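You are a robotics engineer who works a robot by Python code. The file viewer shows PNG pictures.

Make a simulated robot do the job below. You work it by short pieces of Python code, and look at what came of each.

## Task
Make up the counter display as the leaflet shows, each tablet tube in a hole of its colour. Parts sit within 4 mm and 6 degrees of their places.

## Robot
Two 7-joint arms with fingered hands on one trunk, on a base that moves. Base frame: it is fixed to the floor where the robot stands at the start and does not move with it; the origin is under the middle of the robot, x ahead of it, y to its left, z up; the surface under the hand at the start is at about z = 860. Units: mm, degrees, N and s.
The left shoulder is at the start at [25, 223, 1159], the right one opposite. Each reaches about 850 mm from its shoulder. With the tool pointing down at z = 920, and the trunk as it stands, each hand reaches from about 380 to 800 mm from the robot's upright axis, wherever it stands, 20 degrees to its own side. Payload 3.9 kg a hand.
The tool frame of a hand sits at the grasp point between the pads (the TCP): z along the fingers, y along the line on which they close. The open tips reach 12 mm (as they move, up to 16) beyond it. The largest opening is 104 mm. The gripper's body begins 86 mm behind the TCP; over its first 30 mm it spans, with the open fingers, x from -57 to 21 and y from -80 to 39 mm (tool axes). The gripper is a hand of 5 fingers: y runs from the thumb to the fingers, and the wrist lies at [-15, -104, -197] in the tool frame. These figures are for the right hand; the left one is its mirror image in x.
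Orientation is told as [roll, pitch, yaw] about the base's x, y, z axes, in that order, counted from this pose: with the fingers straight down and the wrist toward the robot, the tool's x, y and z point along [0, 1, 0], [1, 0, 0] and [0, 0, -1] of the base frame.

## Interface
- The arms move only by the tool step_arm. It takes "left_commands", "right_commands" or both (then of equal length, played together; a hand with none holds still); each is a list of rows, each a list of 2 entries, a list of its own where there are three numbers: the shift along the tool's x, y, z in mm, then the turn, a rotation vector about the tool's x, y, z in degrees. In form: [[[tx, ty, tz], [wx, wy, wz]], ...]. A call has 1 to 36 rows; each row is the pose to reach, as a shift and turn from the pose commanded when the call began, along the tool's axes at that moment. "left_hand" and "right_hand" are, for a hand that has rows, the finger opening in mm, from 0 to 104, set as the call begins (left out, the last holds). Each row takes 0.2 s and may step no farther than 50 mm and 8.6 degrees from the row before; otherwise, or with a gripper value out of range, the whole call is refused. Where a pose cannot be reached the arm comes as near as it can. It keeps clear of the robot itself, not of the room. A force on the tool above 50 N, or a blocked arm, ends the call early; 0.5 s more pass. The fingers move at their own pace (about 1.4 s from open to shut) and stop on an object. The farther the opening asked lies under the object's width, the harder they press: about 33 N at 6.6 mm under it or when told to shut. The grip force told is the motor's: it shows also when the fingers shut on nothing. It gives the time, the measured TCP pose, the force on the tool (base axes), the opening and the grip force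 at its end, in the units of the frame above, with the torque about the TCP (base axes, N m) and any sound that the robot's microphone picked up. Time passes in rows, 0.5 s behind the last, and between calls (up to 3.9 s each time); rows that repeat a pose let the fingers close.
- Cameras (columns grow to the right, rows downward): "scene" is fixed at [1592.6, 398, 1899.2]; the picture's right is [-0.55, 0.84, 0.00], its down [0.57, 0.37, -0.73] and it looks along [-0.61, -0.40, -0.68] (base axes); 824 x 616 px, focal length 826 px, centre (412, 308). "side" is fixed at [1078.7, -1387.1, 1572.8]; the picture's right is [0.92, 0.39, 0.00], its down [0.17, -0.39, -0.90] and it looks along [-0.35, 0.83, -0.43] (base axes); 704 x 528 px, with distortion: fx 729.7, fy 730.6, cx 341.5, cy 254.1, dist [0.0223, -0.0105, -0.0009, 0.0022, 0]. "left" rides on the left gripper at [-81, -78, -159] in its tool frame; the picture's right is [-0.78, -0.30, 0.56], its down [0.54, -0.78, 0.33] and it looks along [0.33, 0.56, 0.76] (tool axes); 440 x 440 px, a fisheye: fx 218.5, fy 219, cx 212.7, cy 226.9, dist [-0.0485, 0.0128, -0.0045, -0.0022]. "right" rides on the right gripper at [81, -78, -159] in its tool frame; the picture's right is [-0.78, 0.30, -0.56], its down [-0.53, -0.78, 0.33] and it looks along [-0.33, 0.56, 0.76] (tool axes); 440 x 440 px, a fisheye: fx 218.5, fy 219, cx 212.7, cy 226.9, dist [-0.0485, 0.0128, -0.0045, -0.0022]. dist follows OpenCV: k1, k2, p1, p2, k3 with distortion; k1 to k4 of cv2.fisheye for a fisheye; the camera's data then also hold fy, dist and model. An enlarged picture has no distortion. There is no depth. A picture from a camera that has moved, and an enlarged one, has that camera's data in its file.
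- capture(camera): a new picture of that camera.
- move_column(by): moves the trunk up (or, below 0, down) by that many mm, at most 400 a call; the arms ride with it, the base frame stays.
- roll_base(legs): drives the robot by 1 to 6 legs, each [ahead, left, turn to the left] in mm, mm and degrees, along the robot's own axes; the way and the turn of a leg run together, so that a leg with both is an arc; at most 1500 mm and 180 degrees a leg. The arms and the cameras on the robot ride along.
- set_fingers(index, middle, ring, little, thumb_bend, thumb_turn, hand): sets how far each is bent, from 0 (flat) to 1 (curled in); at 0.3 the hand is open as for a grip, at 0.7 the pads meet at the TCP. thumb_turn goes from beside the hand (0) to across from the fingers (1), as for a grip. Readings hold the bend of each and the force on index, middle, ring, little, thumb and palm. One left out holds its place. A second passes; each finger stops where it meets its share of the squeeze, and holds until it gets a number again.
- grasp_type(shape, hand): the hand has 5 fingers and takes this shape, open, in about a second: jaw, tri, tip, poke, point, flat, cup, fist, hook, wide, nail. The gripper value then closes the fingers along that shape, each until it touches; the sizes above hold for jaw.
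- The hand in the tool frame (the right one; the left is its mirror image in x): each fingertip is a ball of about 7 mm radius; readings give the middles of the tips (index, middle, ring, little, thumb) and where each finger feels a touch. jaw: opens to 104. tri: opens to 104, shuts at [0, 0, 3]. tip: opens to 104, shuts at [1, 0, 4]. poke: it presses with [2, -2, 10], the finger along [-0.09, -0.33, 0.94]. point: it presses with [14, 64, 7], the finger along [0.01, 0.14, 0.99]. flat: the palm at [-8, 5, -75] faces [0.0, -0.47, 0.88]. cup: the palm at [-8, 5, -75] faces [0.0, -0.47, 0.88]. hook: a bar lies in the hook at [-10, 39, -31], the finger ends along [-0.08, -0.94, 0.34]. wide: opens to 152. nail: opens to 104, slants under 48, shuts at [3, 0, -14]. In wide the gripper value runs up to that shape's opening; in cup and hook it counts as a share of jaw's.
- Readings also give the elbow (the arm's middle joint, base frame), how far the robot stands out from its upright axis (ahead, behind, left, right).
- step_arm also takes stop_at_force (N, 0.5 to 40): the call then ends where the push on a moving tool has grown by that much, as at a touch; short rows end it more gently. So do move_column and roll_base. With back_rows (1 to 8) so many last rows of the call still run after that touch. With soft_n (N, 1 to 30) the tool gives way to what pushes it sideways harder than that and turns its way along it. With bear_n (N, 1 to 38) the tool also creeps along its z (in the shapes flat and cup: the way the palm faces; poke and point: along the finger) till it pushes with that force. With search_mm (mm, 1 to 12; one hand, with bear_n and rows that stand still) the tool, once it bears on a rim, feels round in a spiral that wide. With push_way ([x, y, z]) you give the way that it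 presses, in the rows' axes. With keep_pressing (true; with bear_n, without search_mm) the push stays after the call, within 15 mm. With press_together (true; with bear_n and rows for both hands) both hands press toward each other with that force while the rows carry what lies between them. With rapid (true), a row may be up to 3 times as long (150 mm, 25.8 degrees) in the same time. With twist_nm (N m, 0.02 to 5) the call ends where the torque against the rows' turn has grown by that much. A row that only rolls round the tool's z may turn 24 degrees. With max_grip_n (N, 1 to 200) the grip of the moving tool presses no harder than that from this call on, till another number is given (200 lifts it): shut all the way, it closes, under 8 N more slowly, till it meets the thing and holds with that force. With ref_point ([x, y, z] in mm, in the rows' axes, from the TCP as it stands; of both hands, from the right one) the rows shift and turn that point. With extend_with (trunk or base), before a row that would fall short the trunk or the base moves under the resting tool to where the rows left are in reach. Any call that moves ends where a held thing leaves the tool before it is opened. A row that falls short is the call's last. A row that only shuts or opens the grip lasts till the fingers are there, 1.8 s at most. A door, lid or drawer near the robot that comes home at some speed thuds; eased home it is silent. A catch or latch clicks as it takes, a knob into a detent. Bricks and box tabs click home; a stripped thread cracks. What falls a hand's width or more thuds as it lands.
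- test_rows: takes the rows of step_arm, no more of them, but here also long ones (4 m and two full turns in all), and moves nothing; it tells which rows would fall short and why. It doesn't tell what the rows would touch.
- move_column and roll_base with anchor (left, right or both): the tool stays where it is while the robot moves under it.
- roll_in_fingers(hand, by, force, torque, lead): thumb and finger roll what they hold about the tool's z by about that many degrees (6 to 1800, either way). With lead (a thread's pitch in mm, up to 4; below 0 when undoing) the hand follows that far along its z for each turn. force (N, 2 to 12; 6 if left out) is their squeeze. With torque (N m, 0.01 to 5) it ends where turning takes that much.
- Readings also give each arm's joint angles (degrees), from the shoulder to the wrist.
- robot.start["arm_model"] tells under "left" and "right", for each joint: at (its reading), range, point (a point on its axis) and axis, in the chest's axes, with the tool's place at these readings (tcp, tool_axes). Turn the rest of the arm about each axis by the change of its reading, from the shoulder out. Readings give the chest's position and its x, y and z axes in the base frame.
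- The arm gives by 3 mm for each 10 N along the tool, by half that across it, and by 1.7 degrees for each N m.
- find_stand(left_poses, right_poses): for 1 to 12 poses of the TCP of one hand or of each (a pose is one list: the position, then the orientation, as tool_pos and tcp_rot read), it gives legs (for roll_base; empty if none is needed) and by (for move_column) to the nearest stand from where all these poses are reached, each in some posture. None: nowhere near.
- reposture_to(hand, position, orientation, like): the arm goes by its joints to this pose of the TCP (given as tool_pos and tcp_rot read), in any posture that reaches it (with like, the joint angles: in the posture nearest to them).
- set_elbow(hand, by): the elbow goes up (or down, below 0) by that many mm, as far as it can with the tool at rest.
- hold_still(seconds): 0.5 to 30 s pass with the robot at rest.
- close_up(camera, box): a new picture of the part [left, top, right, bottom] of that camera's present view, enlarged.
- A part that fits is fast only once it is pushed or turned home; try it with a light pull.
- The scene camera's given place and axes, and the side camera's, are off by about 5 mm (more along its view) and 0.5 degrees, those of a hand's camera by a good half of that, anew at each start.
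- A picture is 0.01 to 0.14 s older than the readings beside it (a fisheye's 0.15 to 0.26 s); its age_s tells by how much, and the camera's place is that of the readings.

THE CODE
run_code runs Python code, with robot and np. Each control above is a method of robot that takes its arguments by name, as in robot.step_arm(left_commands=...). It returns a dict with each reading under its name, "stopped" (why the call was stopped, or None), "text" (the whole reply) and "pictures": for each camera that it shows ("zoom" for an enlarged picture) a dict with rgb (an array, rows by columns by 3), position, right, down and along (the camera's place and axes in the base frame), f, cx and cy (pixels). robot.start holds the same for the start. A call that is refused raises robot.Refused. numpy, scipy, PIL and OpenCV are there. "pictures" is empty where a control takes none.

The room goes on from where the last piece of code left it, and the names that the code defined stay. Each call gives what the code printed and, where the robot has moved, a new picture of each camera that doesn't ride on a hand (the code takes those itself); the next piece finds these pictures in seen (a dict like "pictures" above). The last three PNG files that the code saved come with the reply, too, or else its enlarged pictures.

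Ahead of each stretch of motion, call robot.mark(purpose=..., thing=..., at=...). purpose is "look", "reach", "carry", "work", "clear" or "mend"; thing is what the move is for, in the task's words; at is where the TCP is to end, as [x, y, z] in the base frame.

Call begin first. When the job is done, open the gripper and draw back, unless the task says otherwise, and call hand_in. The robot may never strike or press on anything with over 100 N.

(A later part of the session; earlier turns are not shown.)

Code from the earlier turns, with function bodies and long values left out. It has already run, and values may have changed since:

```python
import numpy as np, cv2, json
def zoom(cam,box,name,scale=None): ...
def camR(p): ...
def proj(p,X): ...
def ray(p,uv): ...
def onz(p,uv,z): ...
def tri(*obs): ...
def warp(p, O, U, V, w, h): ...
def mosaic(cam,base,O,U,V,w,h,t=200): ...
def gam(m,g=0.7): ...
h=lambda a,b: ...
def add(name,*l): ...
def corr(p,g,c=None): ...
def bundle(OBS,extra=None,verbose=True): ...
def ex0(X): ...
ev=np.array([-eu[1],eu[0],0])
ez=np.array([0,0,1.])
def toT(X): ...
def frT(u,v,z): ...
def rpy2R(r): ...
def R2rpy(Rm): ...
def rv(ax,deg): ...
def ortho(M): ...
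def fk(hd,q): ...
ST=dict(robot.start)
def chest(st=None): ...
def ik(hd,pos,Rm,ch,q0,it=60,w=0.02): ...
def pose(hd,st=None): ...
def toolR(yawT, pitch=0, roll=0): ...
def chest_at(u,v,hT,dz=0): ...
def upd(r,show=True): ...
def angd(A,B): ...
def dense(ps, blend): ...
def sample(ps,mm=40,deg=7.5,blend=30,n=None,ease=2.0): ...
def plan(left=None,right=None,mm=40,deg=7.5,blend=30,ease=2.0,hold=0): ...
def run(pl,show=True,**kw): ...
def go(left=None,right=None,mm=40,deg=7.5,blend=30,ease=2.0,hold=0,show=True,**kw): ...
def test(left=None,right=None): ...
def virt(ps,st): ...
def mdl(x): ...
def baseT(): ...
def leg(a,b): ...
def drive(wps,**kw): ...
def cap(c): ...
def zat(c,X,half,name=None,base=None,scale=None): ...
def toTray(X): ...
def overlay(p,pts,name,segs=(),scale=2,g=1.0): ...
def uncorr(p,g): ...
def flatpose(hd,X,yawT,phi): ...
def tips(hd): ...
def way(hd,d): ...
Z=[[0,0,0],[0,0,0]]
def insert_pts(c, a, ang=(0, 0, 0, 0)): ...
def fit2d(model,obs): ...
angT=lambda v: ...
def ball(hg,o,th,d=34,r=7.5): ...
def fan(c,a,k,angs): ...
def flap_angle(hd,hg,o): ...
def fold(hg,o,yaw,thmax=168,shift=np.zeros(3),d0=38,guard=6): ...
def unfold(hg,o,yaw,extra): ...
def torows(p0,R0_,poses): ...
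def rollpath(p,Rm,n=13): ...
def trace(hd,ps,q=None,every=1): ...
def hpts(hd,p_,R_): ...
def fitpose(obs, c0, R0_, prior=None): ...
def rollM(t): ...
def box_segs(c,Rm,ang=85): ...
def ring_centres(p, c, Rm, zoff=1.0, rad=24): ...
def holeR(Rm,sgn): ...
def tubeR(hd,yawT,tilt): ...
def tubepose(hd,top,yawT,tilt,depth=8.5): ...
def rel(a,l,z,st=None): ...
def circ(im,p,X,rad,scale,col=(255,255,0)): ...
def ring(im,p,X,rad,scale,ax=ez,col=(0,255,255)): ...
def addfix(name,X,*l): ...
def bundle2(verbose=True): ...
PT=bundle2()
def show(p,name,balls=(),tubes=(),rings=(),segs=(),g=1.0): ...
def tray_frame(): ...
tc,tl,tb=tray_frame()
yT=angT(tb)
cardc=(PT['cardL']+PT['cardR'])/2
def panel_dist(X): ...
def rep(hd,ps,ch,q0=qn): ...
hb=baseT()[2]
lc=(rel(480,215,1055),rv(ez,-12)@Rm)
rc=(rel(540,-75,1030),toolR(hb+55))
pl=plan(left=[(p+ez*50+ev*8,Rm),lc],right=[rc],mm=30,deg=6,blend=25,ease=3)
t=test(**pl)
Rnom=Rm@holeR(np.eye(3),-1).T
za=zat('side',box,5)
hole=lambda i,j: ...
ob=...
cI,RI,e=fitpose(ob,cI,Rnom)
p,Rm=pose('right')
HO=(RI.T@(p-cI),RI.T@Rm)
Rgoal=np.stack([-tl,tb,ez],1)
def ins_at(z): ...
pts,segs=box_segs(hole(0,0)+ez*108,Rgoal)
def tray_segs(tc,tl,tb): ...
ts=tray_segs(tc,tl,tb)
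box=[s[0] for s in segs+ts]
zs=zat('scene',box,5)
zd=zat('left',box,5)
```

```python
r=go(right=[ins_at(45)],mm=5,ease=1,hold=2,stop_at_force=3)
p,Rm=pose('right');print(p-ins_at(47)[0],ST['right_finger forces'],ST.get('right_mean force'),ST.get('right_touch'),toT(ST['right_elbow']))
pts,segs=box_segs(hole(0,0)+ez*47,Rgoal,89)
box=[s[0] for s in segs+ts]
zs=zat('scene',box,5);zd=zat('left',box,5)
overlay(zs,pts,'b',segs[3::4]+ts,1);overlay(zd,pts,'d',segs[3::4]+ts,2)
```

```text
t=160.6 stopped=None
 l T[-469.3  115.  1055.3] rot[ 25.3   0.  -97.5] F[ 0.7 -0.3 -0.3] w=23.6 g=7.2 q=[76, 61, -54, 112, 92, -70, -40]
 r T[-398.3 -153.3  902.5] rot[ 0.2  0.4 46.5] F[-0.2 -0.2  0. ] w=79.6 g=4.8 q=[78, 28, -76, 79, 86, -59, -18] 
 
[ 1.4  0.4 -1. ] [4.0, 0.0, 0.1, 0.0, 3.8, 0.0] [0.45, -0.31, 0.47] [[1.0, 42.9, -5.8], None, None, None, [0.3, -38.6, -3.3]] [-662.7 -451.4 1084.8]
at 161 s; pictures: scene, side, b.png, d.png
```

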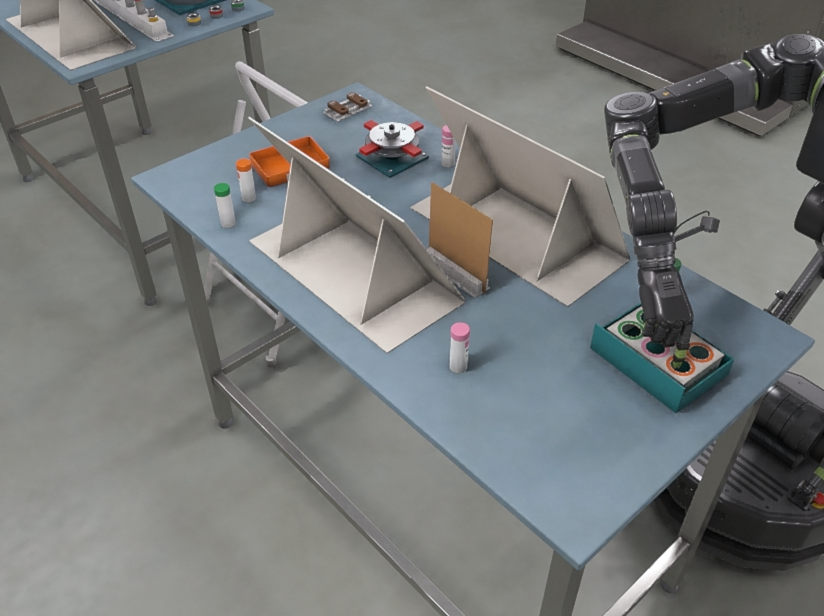

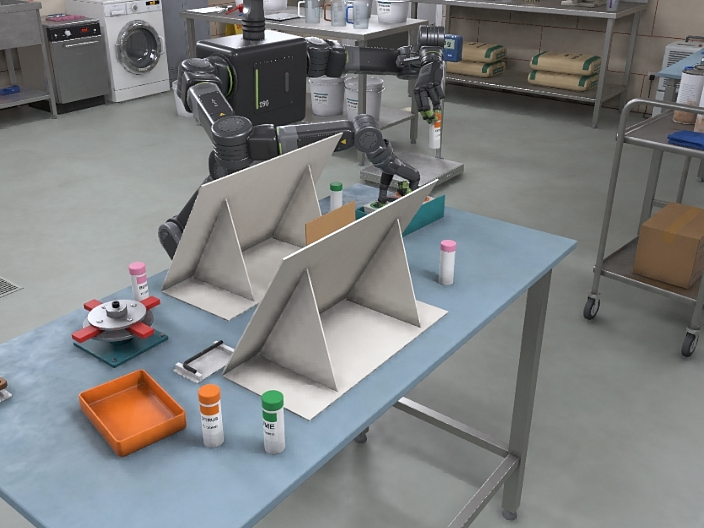

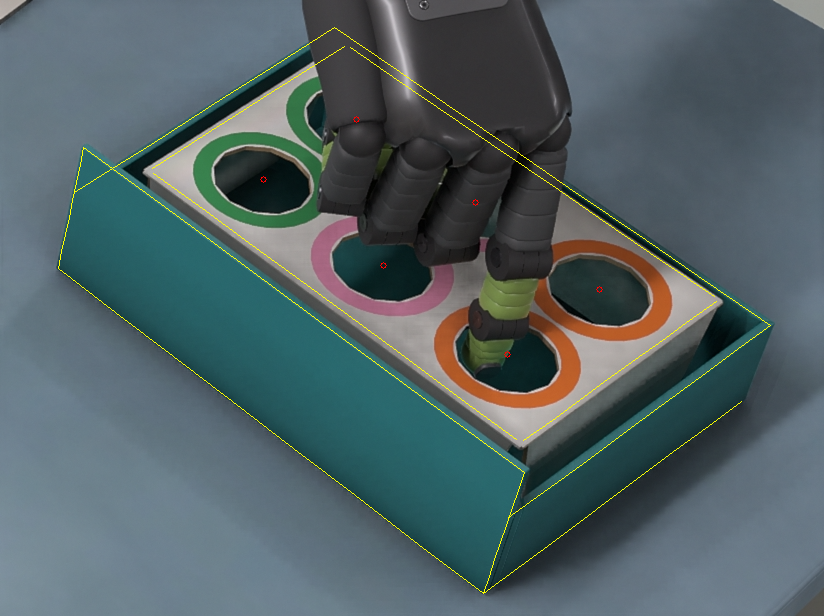

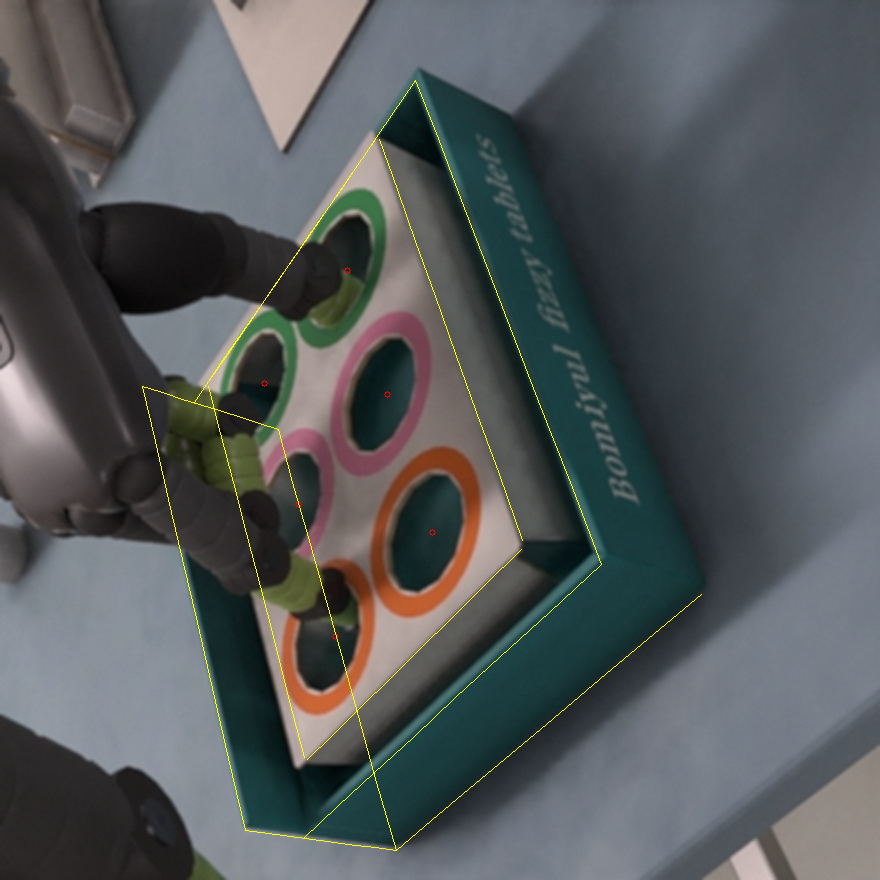

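```python
p0,_=pose('right')
robot.mark(purpose='work',thing='insert: press it home in the tray',at=(p0-ez*1).tolist())
r=upd(robot.step_arm(right_commands=[Z]*5,bear_n=2.5,push_way=way('right',-ez)))
print(pose('right')[0]-p0,ST.get('right_mean force'),ST.get('right_touch'),ST['right_finger forces'])
zs2_=zat('scene',box,5);overlay(zs2_,pts,'b',segs[3::4]+ts,1)
```

```text
t=161.8 stopped=None
 l T[-469.5  115.1 1055.3] rot[ 25.3   0.  -97.5] F[ 0.3 -1.  -0.4] w=23.6 g=6.8 q=[76, 61, -54, 112, 92, -70, -40]
 r T[-397.8 -153.3  901.1] rot[ 0.2  0.4 46.5] F[-0.5  0.2  1.3] w=79.4 g=5.3 q=[78, 28, -76, 79, 86, -59, -18] 
 
[ 0.5 -0.1 -1.4] [0.03, 0.03, 1.36] [[2.0, 42.6, -6.0], None, None, None, [-0.2, -39.4, -4.7]] [4.0, 0.0, 0.1, 0.0, 3.8, 0.0]
at 162 s; pictures: scene, side, b.png
```

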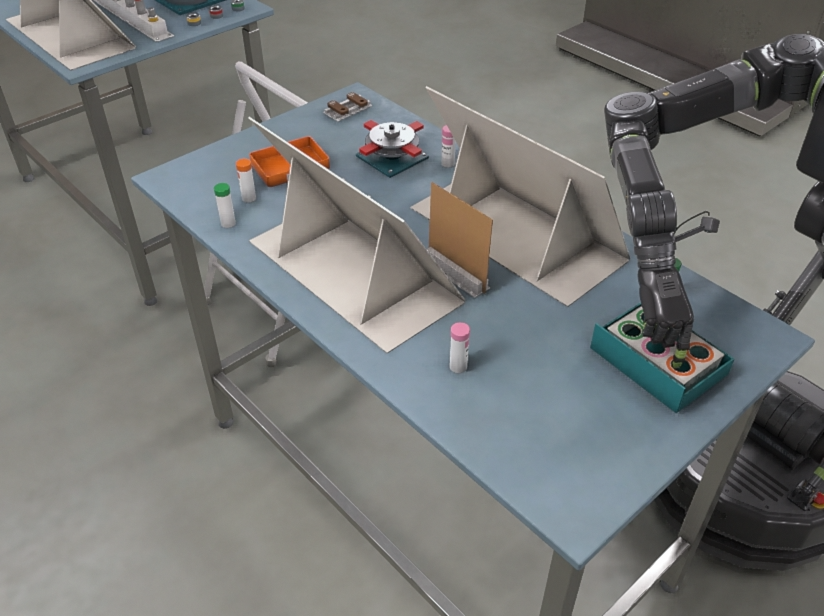

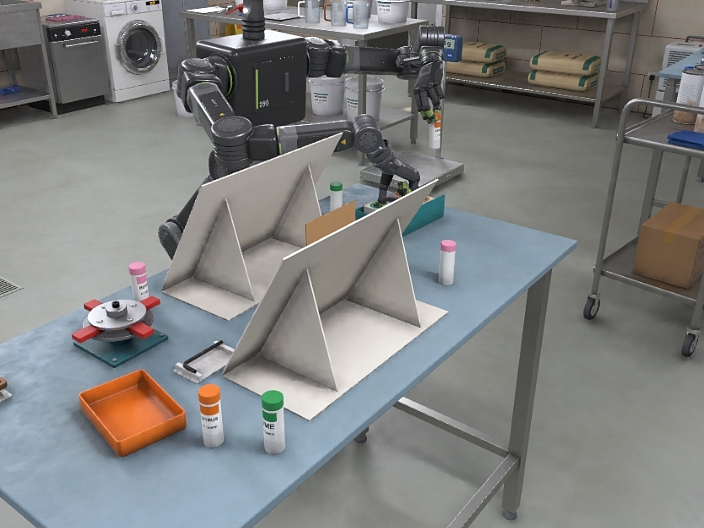

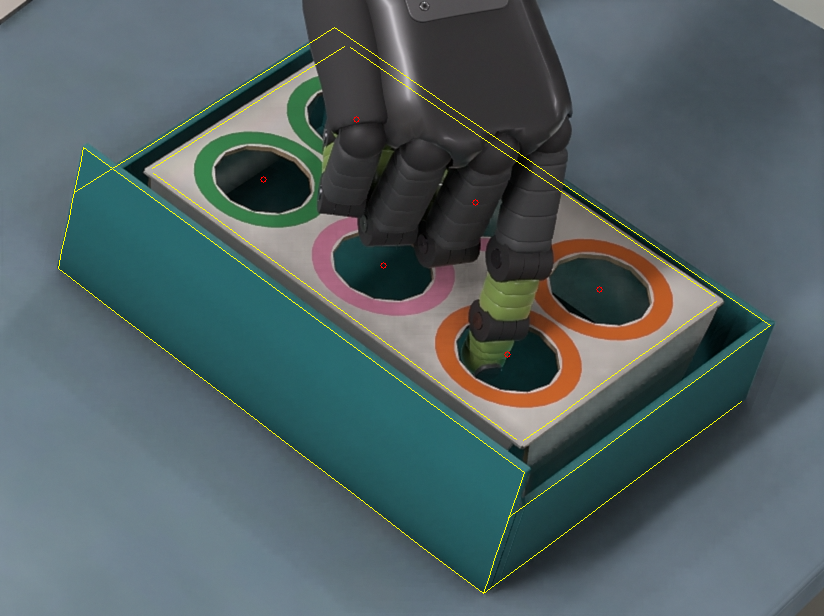

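```python
p,Rm=pose('right')
robot.mark(purpose='clear',thing='insert in the tray',at=(p+ez*40).tolist())
r=run({'right':[(p+ez*1,Rm)]*4},right_hand=97,max_grip_n=10,show=False)
print(ST['right_fingertips'],ST['right_finger forces'])
r=go(right=[(p+ez*45,Rm)],mm=14)
zs2_=zat('scene',box,5);overlay(zs2_,pts,'b',segs[3::4]+ts,1)
N2=(-868,-300,-5)
Rc_=toolR(-7);gK=cardc-ez*15
hovK=virt([(gK+ez*150,Rc_)],N2)[0];print(toT(hovK[0]))
lc=(rel(400,395,1050),rv(ez,-15)@pose('left')[1])
pl=plan(right=[(hovK[0]*[1,1,0]*.35+pose('right')[0]*[1,1,0]*.65+ez*1120,toolR(25)),hovK],left=[lc],mm=42,blend=50)
for p_,R_ in pl['right']:
    X=np.array([[0,-60,2],[0,-60,-40],[0,-60,-90],[-15,-104,-197],[-50,-40,-110],[-45,15,-28],[81,-78,-159]])@R_.T+p_;print(toT(p_),'%.0f'%min(panel_dist(x) for x in X))
t=test(**pl)
```

```text
[[0.8, 56.8, 2.9], [-8.8, -3.0, -48.9], [-25.4, -7.2, -57.1], [-37.3, -6.5, -64.0], [0.0, -56.0, 3.0]] [0.0, 0.0, 0.0, 0.0, 0.0, 0.1]
t=164.5 stopped=None
 l T[-469.3  115.  1055.3] rot[ 25.3   0.  -97.5] F[-0.5 -0.1 -0.3] w=23.2 g=6.9 q=[76, 61, -54, 112, 92, -70, -40]
 r T[-397.5 -154.1  948.5] rot[ 0.2  0.4 46.5] F[ 0.1 -0.6  0.6] w=95.0 g=0.0 q=[81, 28, -74, 79, 88, -63, -17] 
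 
[-382.2 -303.8 1168.6]
[-397.  -159.2  965. ] 105
[-395.9 -169.3  998. ] 118
[-394.9 -179.3 1031. ] 118
[-393.9 -189.4 1064. ] 114
[-392.7 -201.  1094.5] 120
[-391.1 -216.9 1117.4] 113
[-389.1 -236.4 1134.1] 102
[-386.8 -258.6 1146. ] 88
[-384.5 -281.2 1157.3] 77
[-382.8 -298.1 1165.8] 70
[-382.2 -303.8 1168.6] 68
every row is in reach
left fingertips at the last pose, as now bent (base frame): [[511.0, 678.0, 1043.0], [526.0, 673.0, 1050.0], [520.0, 700.0, 1120.0], [529.0, 697.0, 1130.0], [534.0, 712.0, 1048.0]]
right fingertips at the last pose, as now bent (base frame): [[574.0, 56.0, 1164.0], [517.0, 67.0, 1215.0], [509.0, 53.0, 1223.0], [505.0, 43.0, 1230.0], [471.0, 93.0, 1165.0]]
at 165 s; pictures: scene, side, b.png
```

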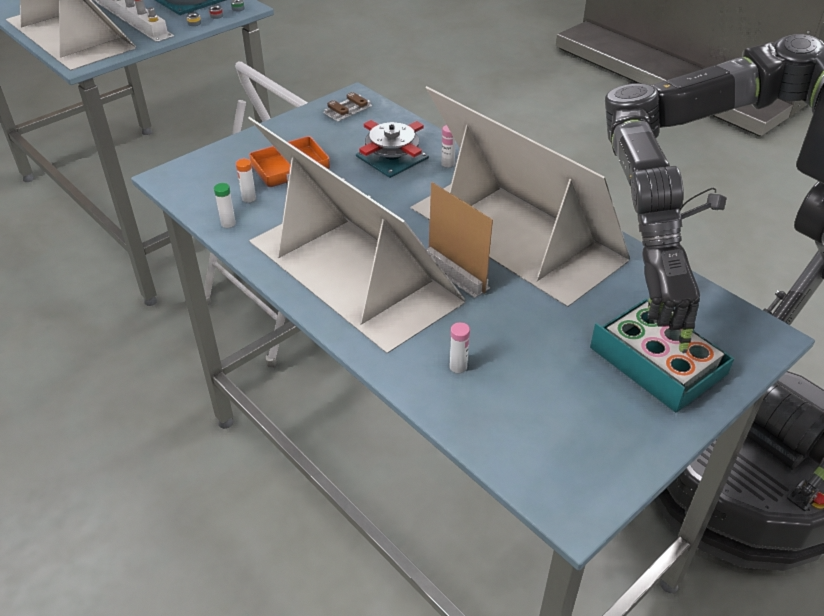

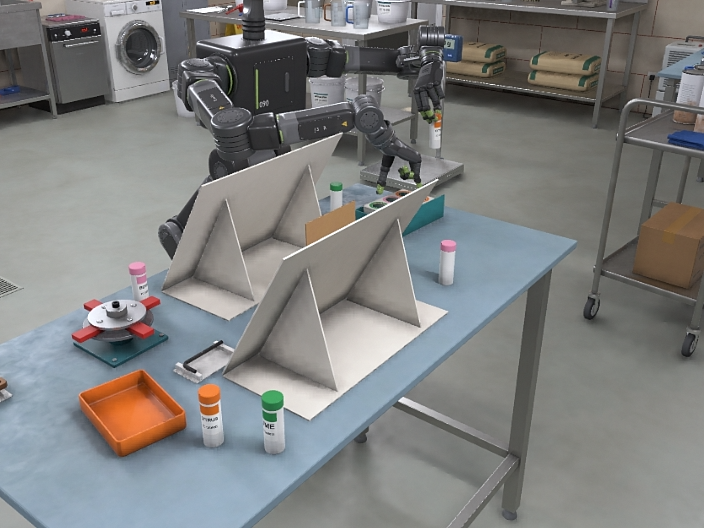

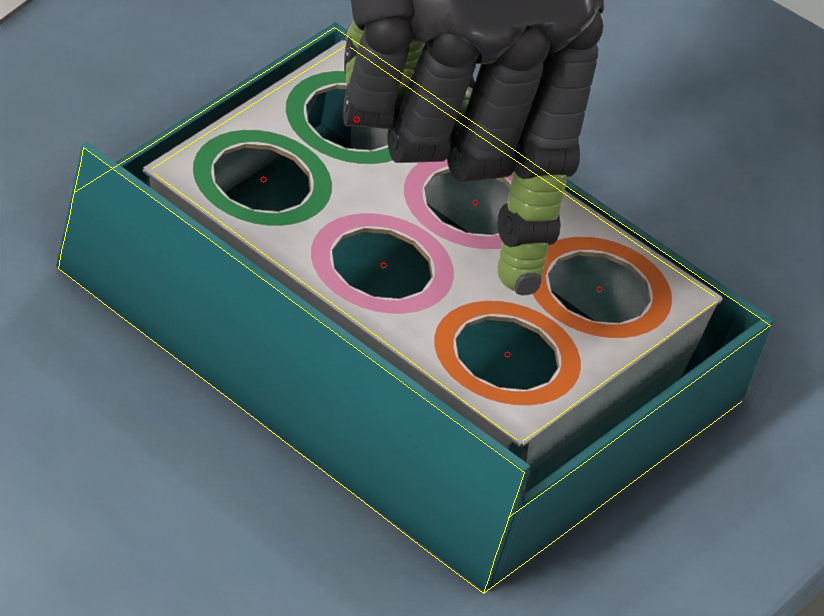

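```python
robot.mark(purpose='reach',thing='header card',at=gK.tolist())
r=run(pl,show=False)
upd(robot.grasp_type(shape='tri',hand='right'),False)
r=drive([(-948,-215,-3),N2]);print(ST['left_finger forces'],toT(ST['right_elbow']))
cb=[PT['cardL'],PT['cardR'],PT['cardL']-ez*170,PT['cardR']-ez*170]
csegs=[(cb[0],cb[1]),(cb[0],cb[2]),(cb[1],cb[3]),(cb[2],cb[3])]
zd=zat('right',cb,12);zs=zat('scene',cb,15);zl=zat('left',cb,10)
show(zd,'d',tips('right')[[0,1,4]],segs=csegs);show(zs,'b',segs=csegs);show(zl,'c',segs=csegs)
```

```text
legs [[16.8, -136.1, -0.1], [85.7, -79.2, -2.0]]
t=171.6 stopped=None
 l T[-433.    58.7 1050.8] rot[  25.3   -0.1 -114.6] F[-0.1 -0.5 -1.3] w=24.6 g=7.2 q=[63, 88, -46, 102, 126, -77, -90]
 r T[-298.1 -544.2 1168.3] rot[  0.    0.1 -21.3] F[0.4 0.7 1.2] w=97.3 g=0.0 q=[108, 37, -75, 82, 72, -90, 45] 
 
base [-865.4 -300.3   -4.4] want (-868, -300, -5) [661.0, 381.0, 610.0, 478.0]
[3.4, 3.2, 0.1, 0.0, 6.3, 0.0] [-610.4 -726.3 1236. ]
at 173 s; pictures: scene, side, d.png, b.png, c.png
```

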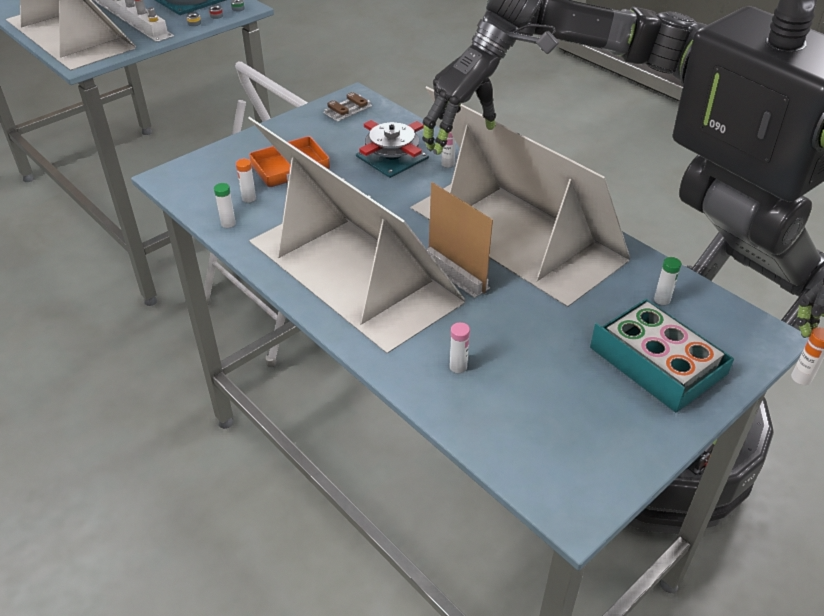

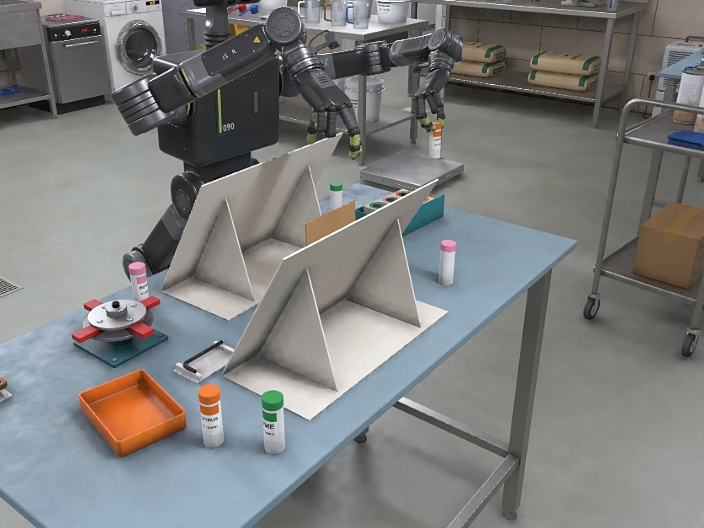

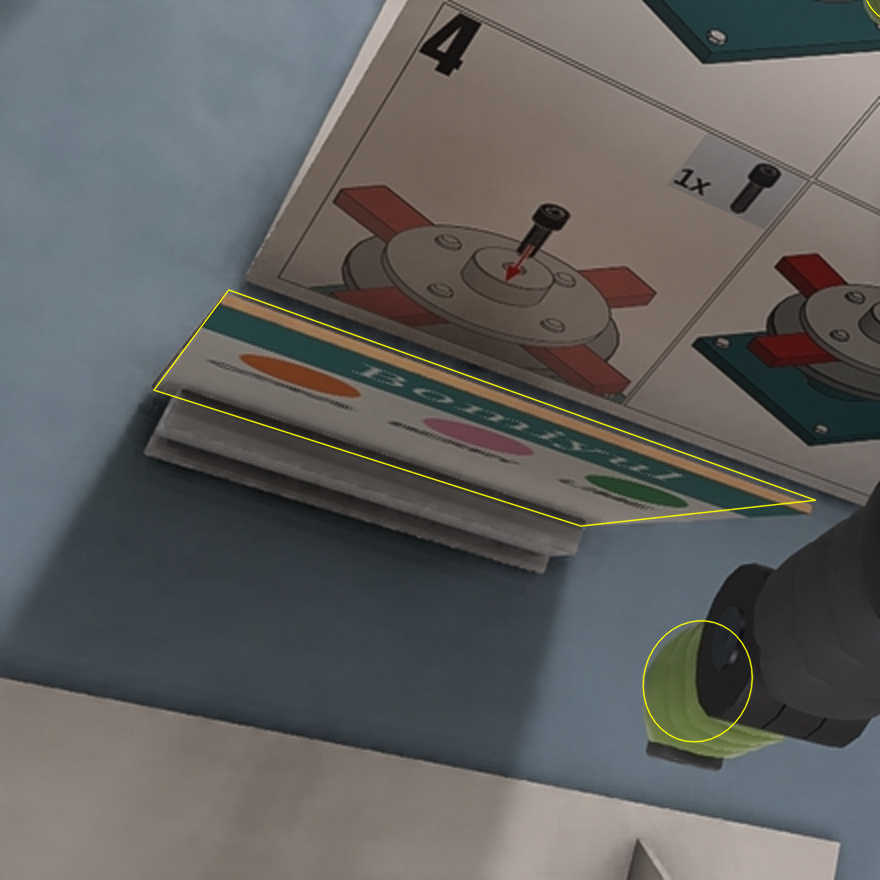

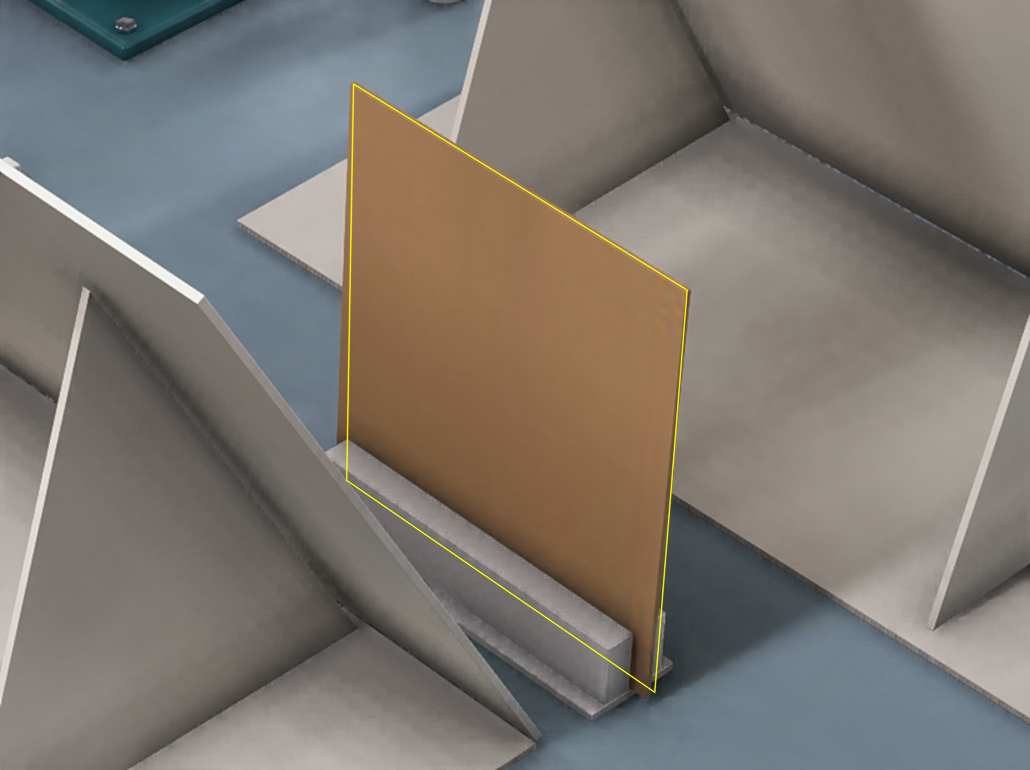

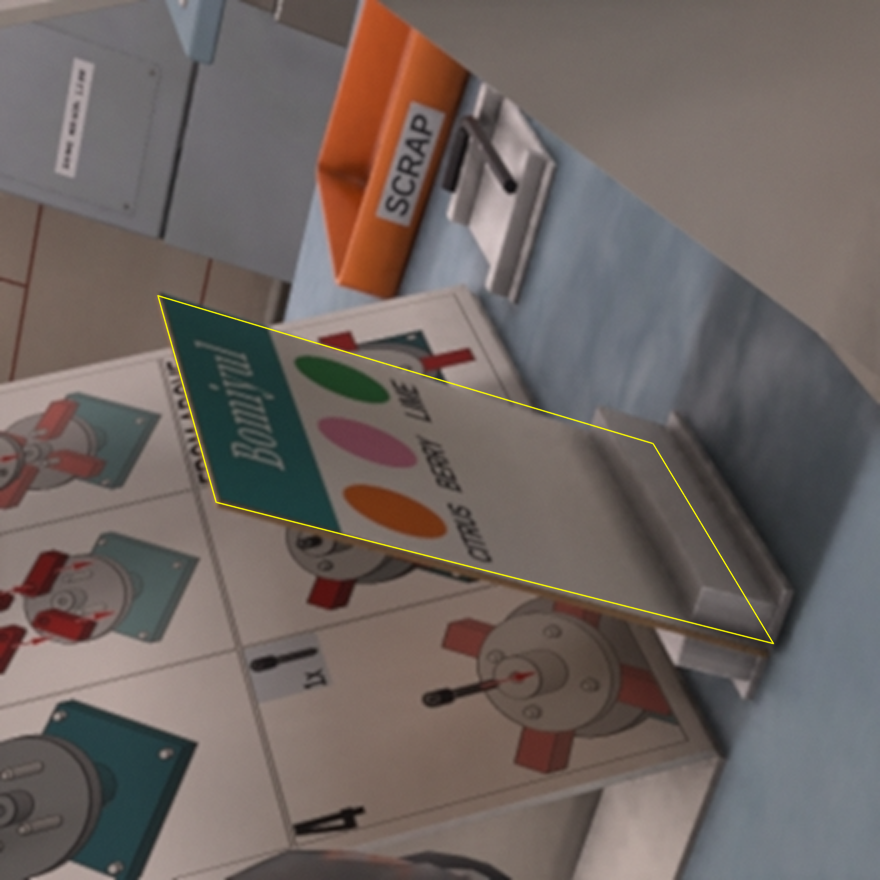

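```python
gK=cardc-ez*14
r=go(right=[(gK+ez*32,Rc_)],mm=30,right_hand=34)
print(toT(ST['right_elbow']))
za=zat('side',[frT(-430,-750,1130),frT(-650,-750,1300),frT(-250,-500,1000)],5);show(za,'a',tips('right')[[0,1,4]],segs=csegs)
zl=zat('left',[frT(-430,-550,1250),frT(-480,-550,1100),frT(-250,-550,1000)],15);show(zl,'c',tips('right')[[0,1,4]],segs=csegs)
```

```text
t=176.2 stopped=None
 l T[-432.6   57.7 1050.4] rot[  25.3   -0.1 -114.6] F[ 0.8 -0.7 -0.2] w=24.6 g=6.5 q=[64, 88, -45, 102, 126, -77, -90]
 r T[-300.9 -547.1 1051.3] rot[  0.    0.1 -21.3] F[-0.1  0.4 -0.1] w=34.3 g=0.2 q=[97, 43, -79, 93, 64, -81, 53] 
 
[-623.9 -752.2 1180. ]
at 176 s; pictures: scene, side, a.png, c.png
```

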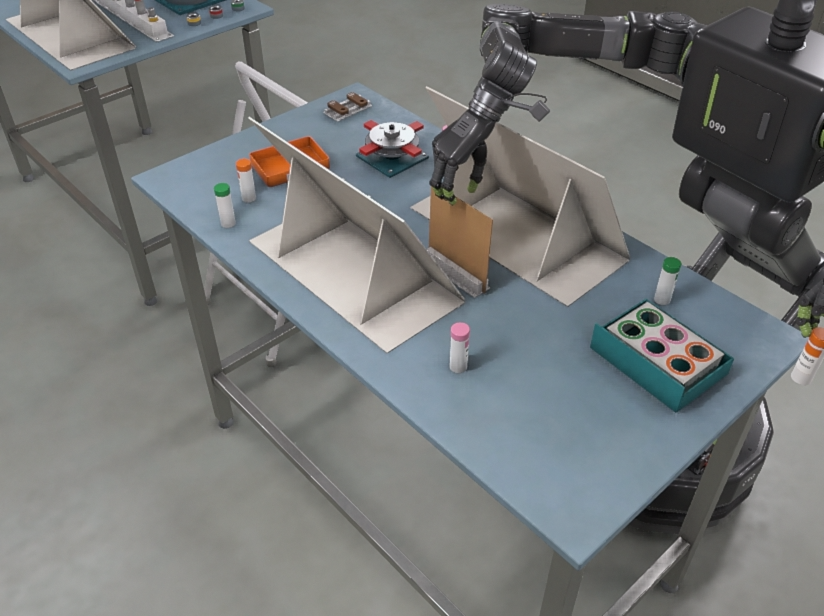

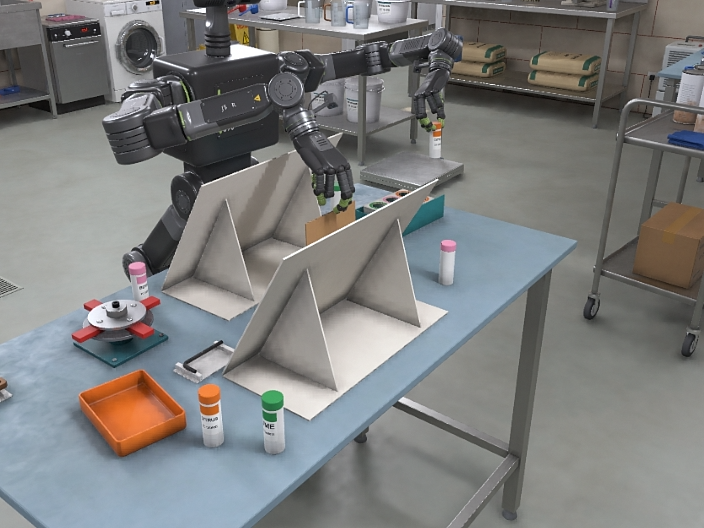

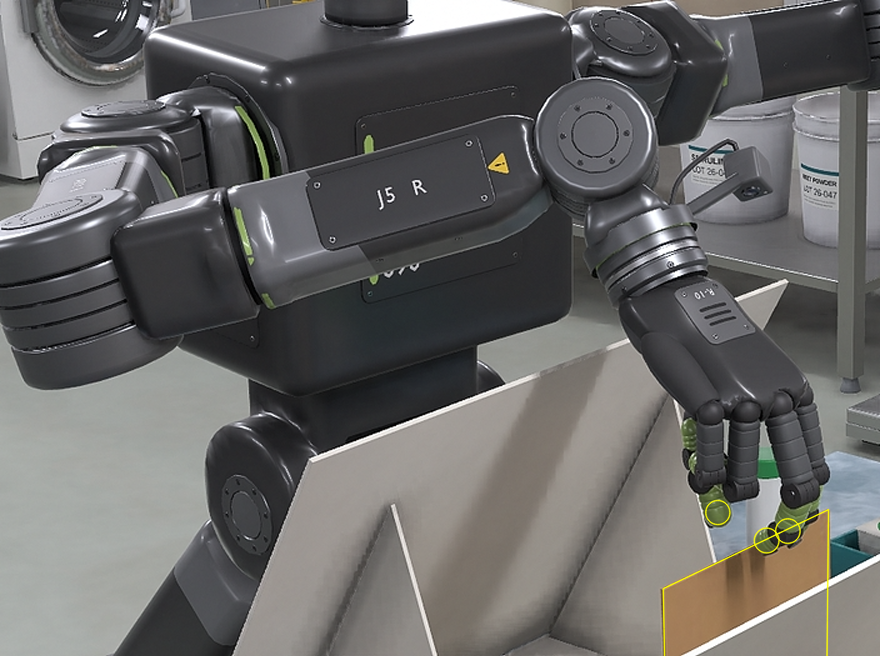

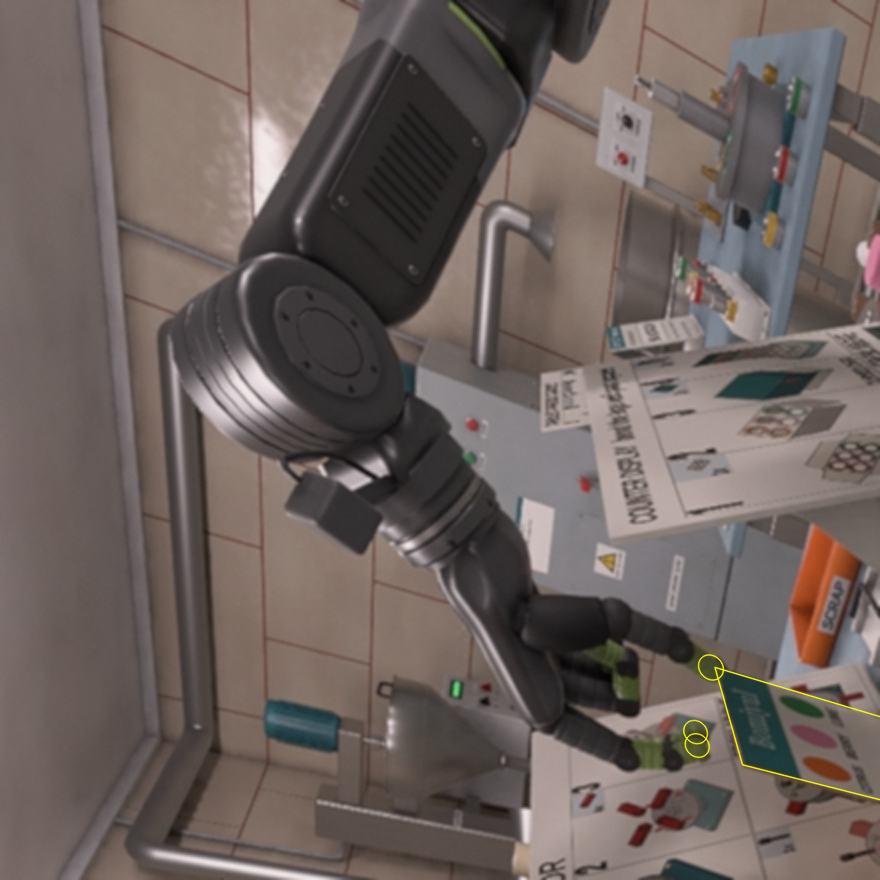

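```python
r=go(right=[(gK,Rc_)],mm=12,show=False)
print(toT(pose('right')[0]),toT(gK),ST['right_finger forces'])
r=run({'right':[(gK,Rc_)]*8},right_hand=0,max_grip_n=10)
print(ST['right_fingertips'],ST['right_finger forces'],ST['left_finger forces'],ST['right_ft_torque'])
zd=zat('right',cb,12);zs=zat('scene',cb,15)
show(zd,'d',tips('right')[[0,1,4]],segs=csegs);show(zs,'b',segs=csegs)
```

```text
[-300.7 -546.  1019.9] [-301.  -546.5 1019.6] [0.1, 0.0, 0.0, 0.0, 0.0, 0.0]
t=179.7 stopped=None
 l T[-432.6   57.7 1050.3] rot[  25.3   -0.1 -114.6] F[-0.7  0.6  0.4] w=24.6 g=6.5 q=[64, 88, -45, 102, 126, -77, -90]
 r T[-301.3 -547.5 1019.2] rot[  0.4  -0.1 -21.7] F[ 0.7  0.  -0.2] w=1.0 g=10.4 q=[93, 44, -80, 95, 61, -78, 55] 
 
[[7.8, 3.6, 3.5], [-7.8, 6.7, 3.9], [-23.9, -6.7, -60.7], [-35.9, -7.3, -65.9], [0.9, -7.8, 2.0]] [3.1, 5.5, 0.0, 0.0, 8.4, 0.1] [3.1, 3.5, 0.1, 0.0, 6.5, 0.1] [0.01, -0.01, 0.02]
at 180 s; pictures: scene, side, d.png, b.png
```

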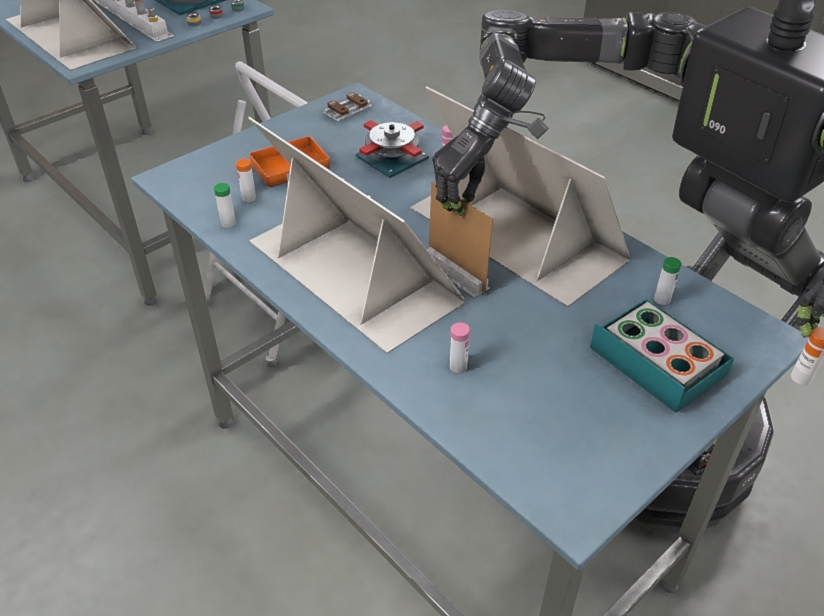

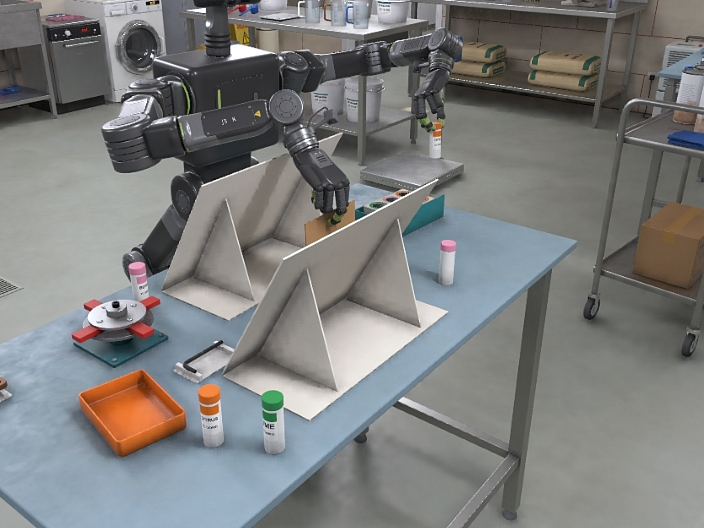

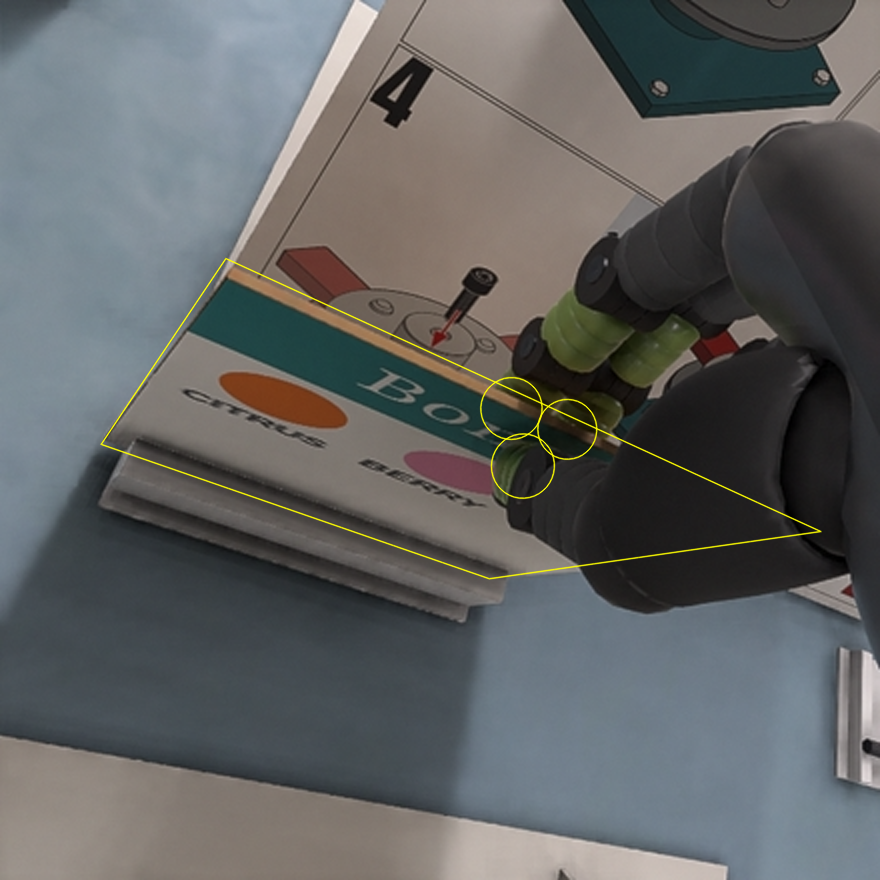

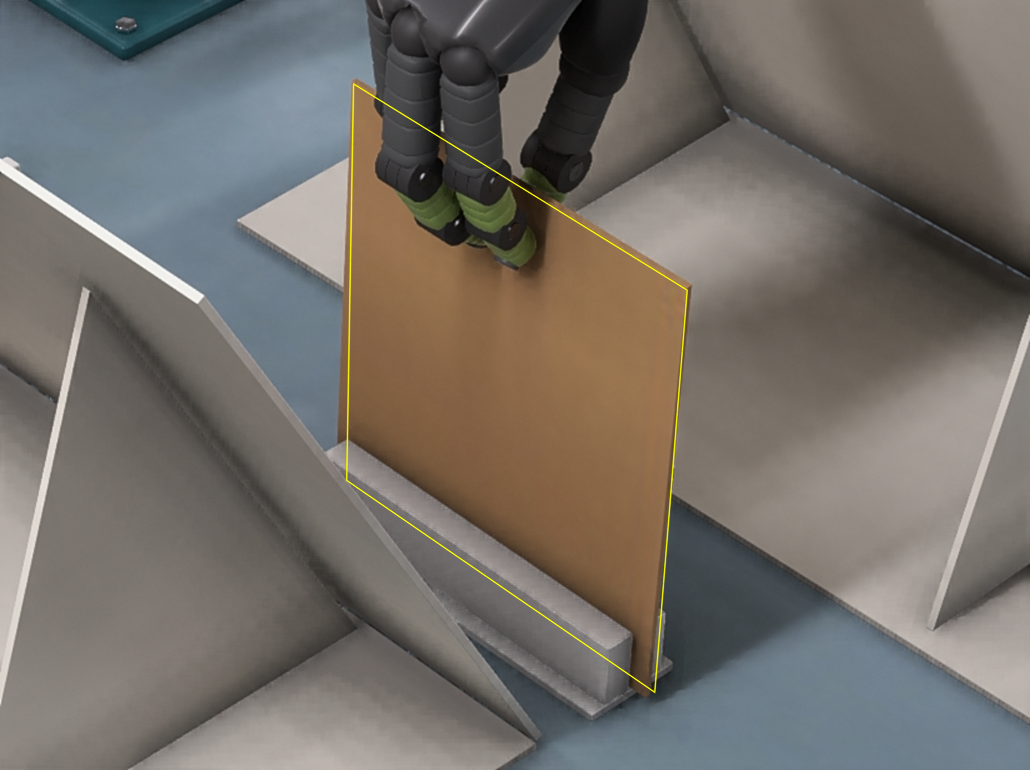

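```python
p,Rm=pose('right')
slot=tc+tb*63
Rs=rv(ez,yT-1.5)@Rm
above=np.r_[(slot-tb*6)[:2],p[2]+78]
pl=plan(right=[(p+ez*70,Rm),(above,Rs)],mm=36,deg=5,blend=22,ease=3)
t=test(right=pl['right']+[(above-ez*80+tb*6,Rs)])
if 'every row is in reach' in t:
    robot.mark(purpose='carry',thing='header card to the slot',at=(above-ez*79+tb*6).tolist())
    r=run(pl);print(ST['right_fingertips'],ST['right_finger forces'],toT(ST['right_elbow']))
def card_segs(c,Rm):
    # c: middle of the top edge; axes: x normal to the back, y left, z up
    K=[c+Rm@[0,y,z] for y,z in[(76.3,0),(-76.3,0),(-76.3,-170),(76.3,-170)]];return [(K[i],K[(i+1)%4]) for i in range(4)]
p,Rm=pose('right');ck=p+ez*14;Rk=np.stack([tb,tl,ez],1);cs=card_segs(ck,Rk);box=[s[0] for s in cs+ts]
zs=zat('scene',box,5);zl=zat('left',box,4);zd=zat('right',box,4);za=zat('side',box,5)
overlay(zs,[],'b',cs+ts,1);overlay(zl,[],'c',cs+ts,2,.8);overlay(za,[],'a',cs+ts,1)
```

```text
every row is in reach
right fingertips at the last pose, as now bent (base frame): [[617.0, 209.0, 1013.0], [611.0, 193.0, 1012.0], [592.0, 185.0, 1076.0], [586.0, 174.0, 1082.0], [603.0, 207.0, 1014.0]]
t=183.3 stopped=None
 l T[-432.8   57.7 1050.3] rot[  25.3   -0.1 -114.6] F[ 0.5 -0.1 -0.7] w=24.6 g=6.9 q=[64, 88, -46, 102, 126, -77, -89]
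 r T[-337.7 -155.9 1096.6] rot[  0.   -0.1 -27.2] F[-0.8 -0.9 -0.3] w=0.0 g=9.4 q=[110, -18, -87, 56, 68, -92, 81] 
 
[[8.1, 5.1, 3.4], [-8.0, 4.8, 3.3], [-24.1, -3.8, -65.9], [-37.6, -6.4, -71.4], [1.8, -8.2, 2.3]] [4.1, 4.4, 0.0, 0.1, 8.5, 0.0] [-561.6 -430.2 1252.9]
at 183 s; pictures: scene, side, b.png, c.png, a.png
```

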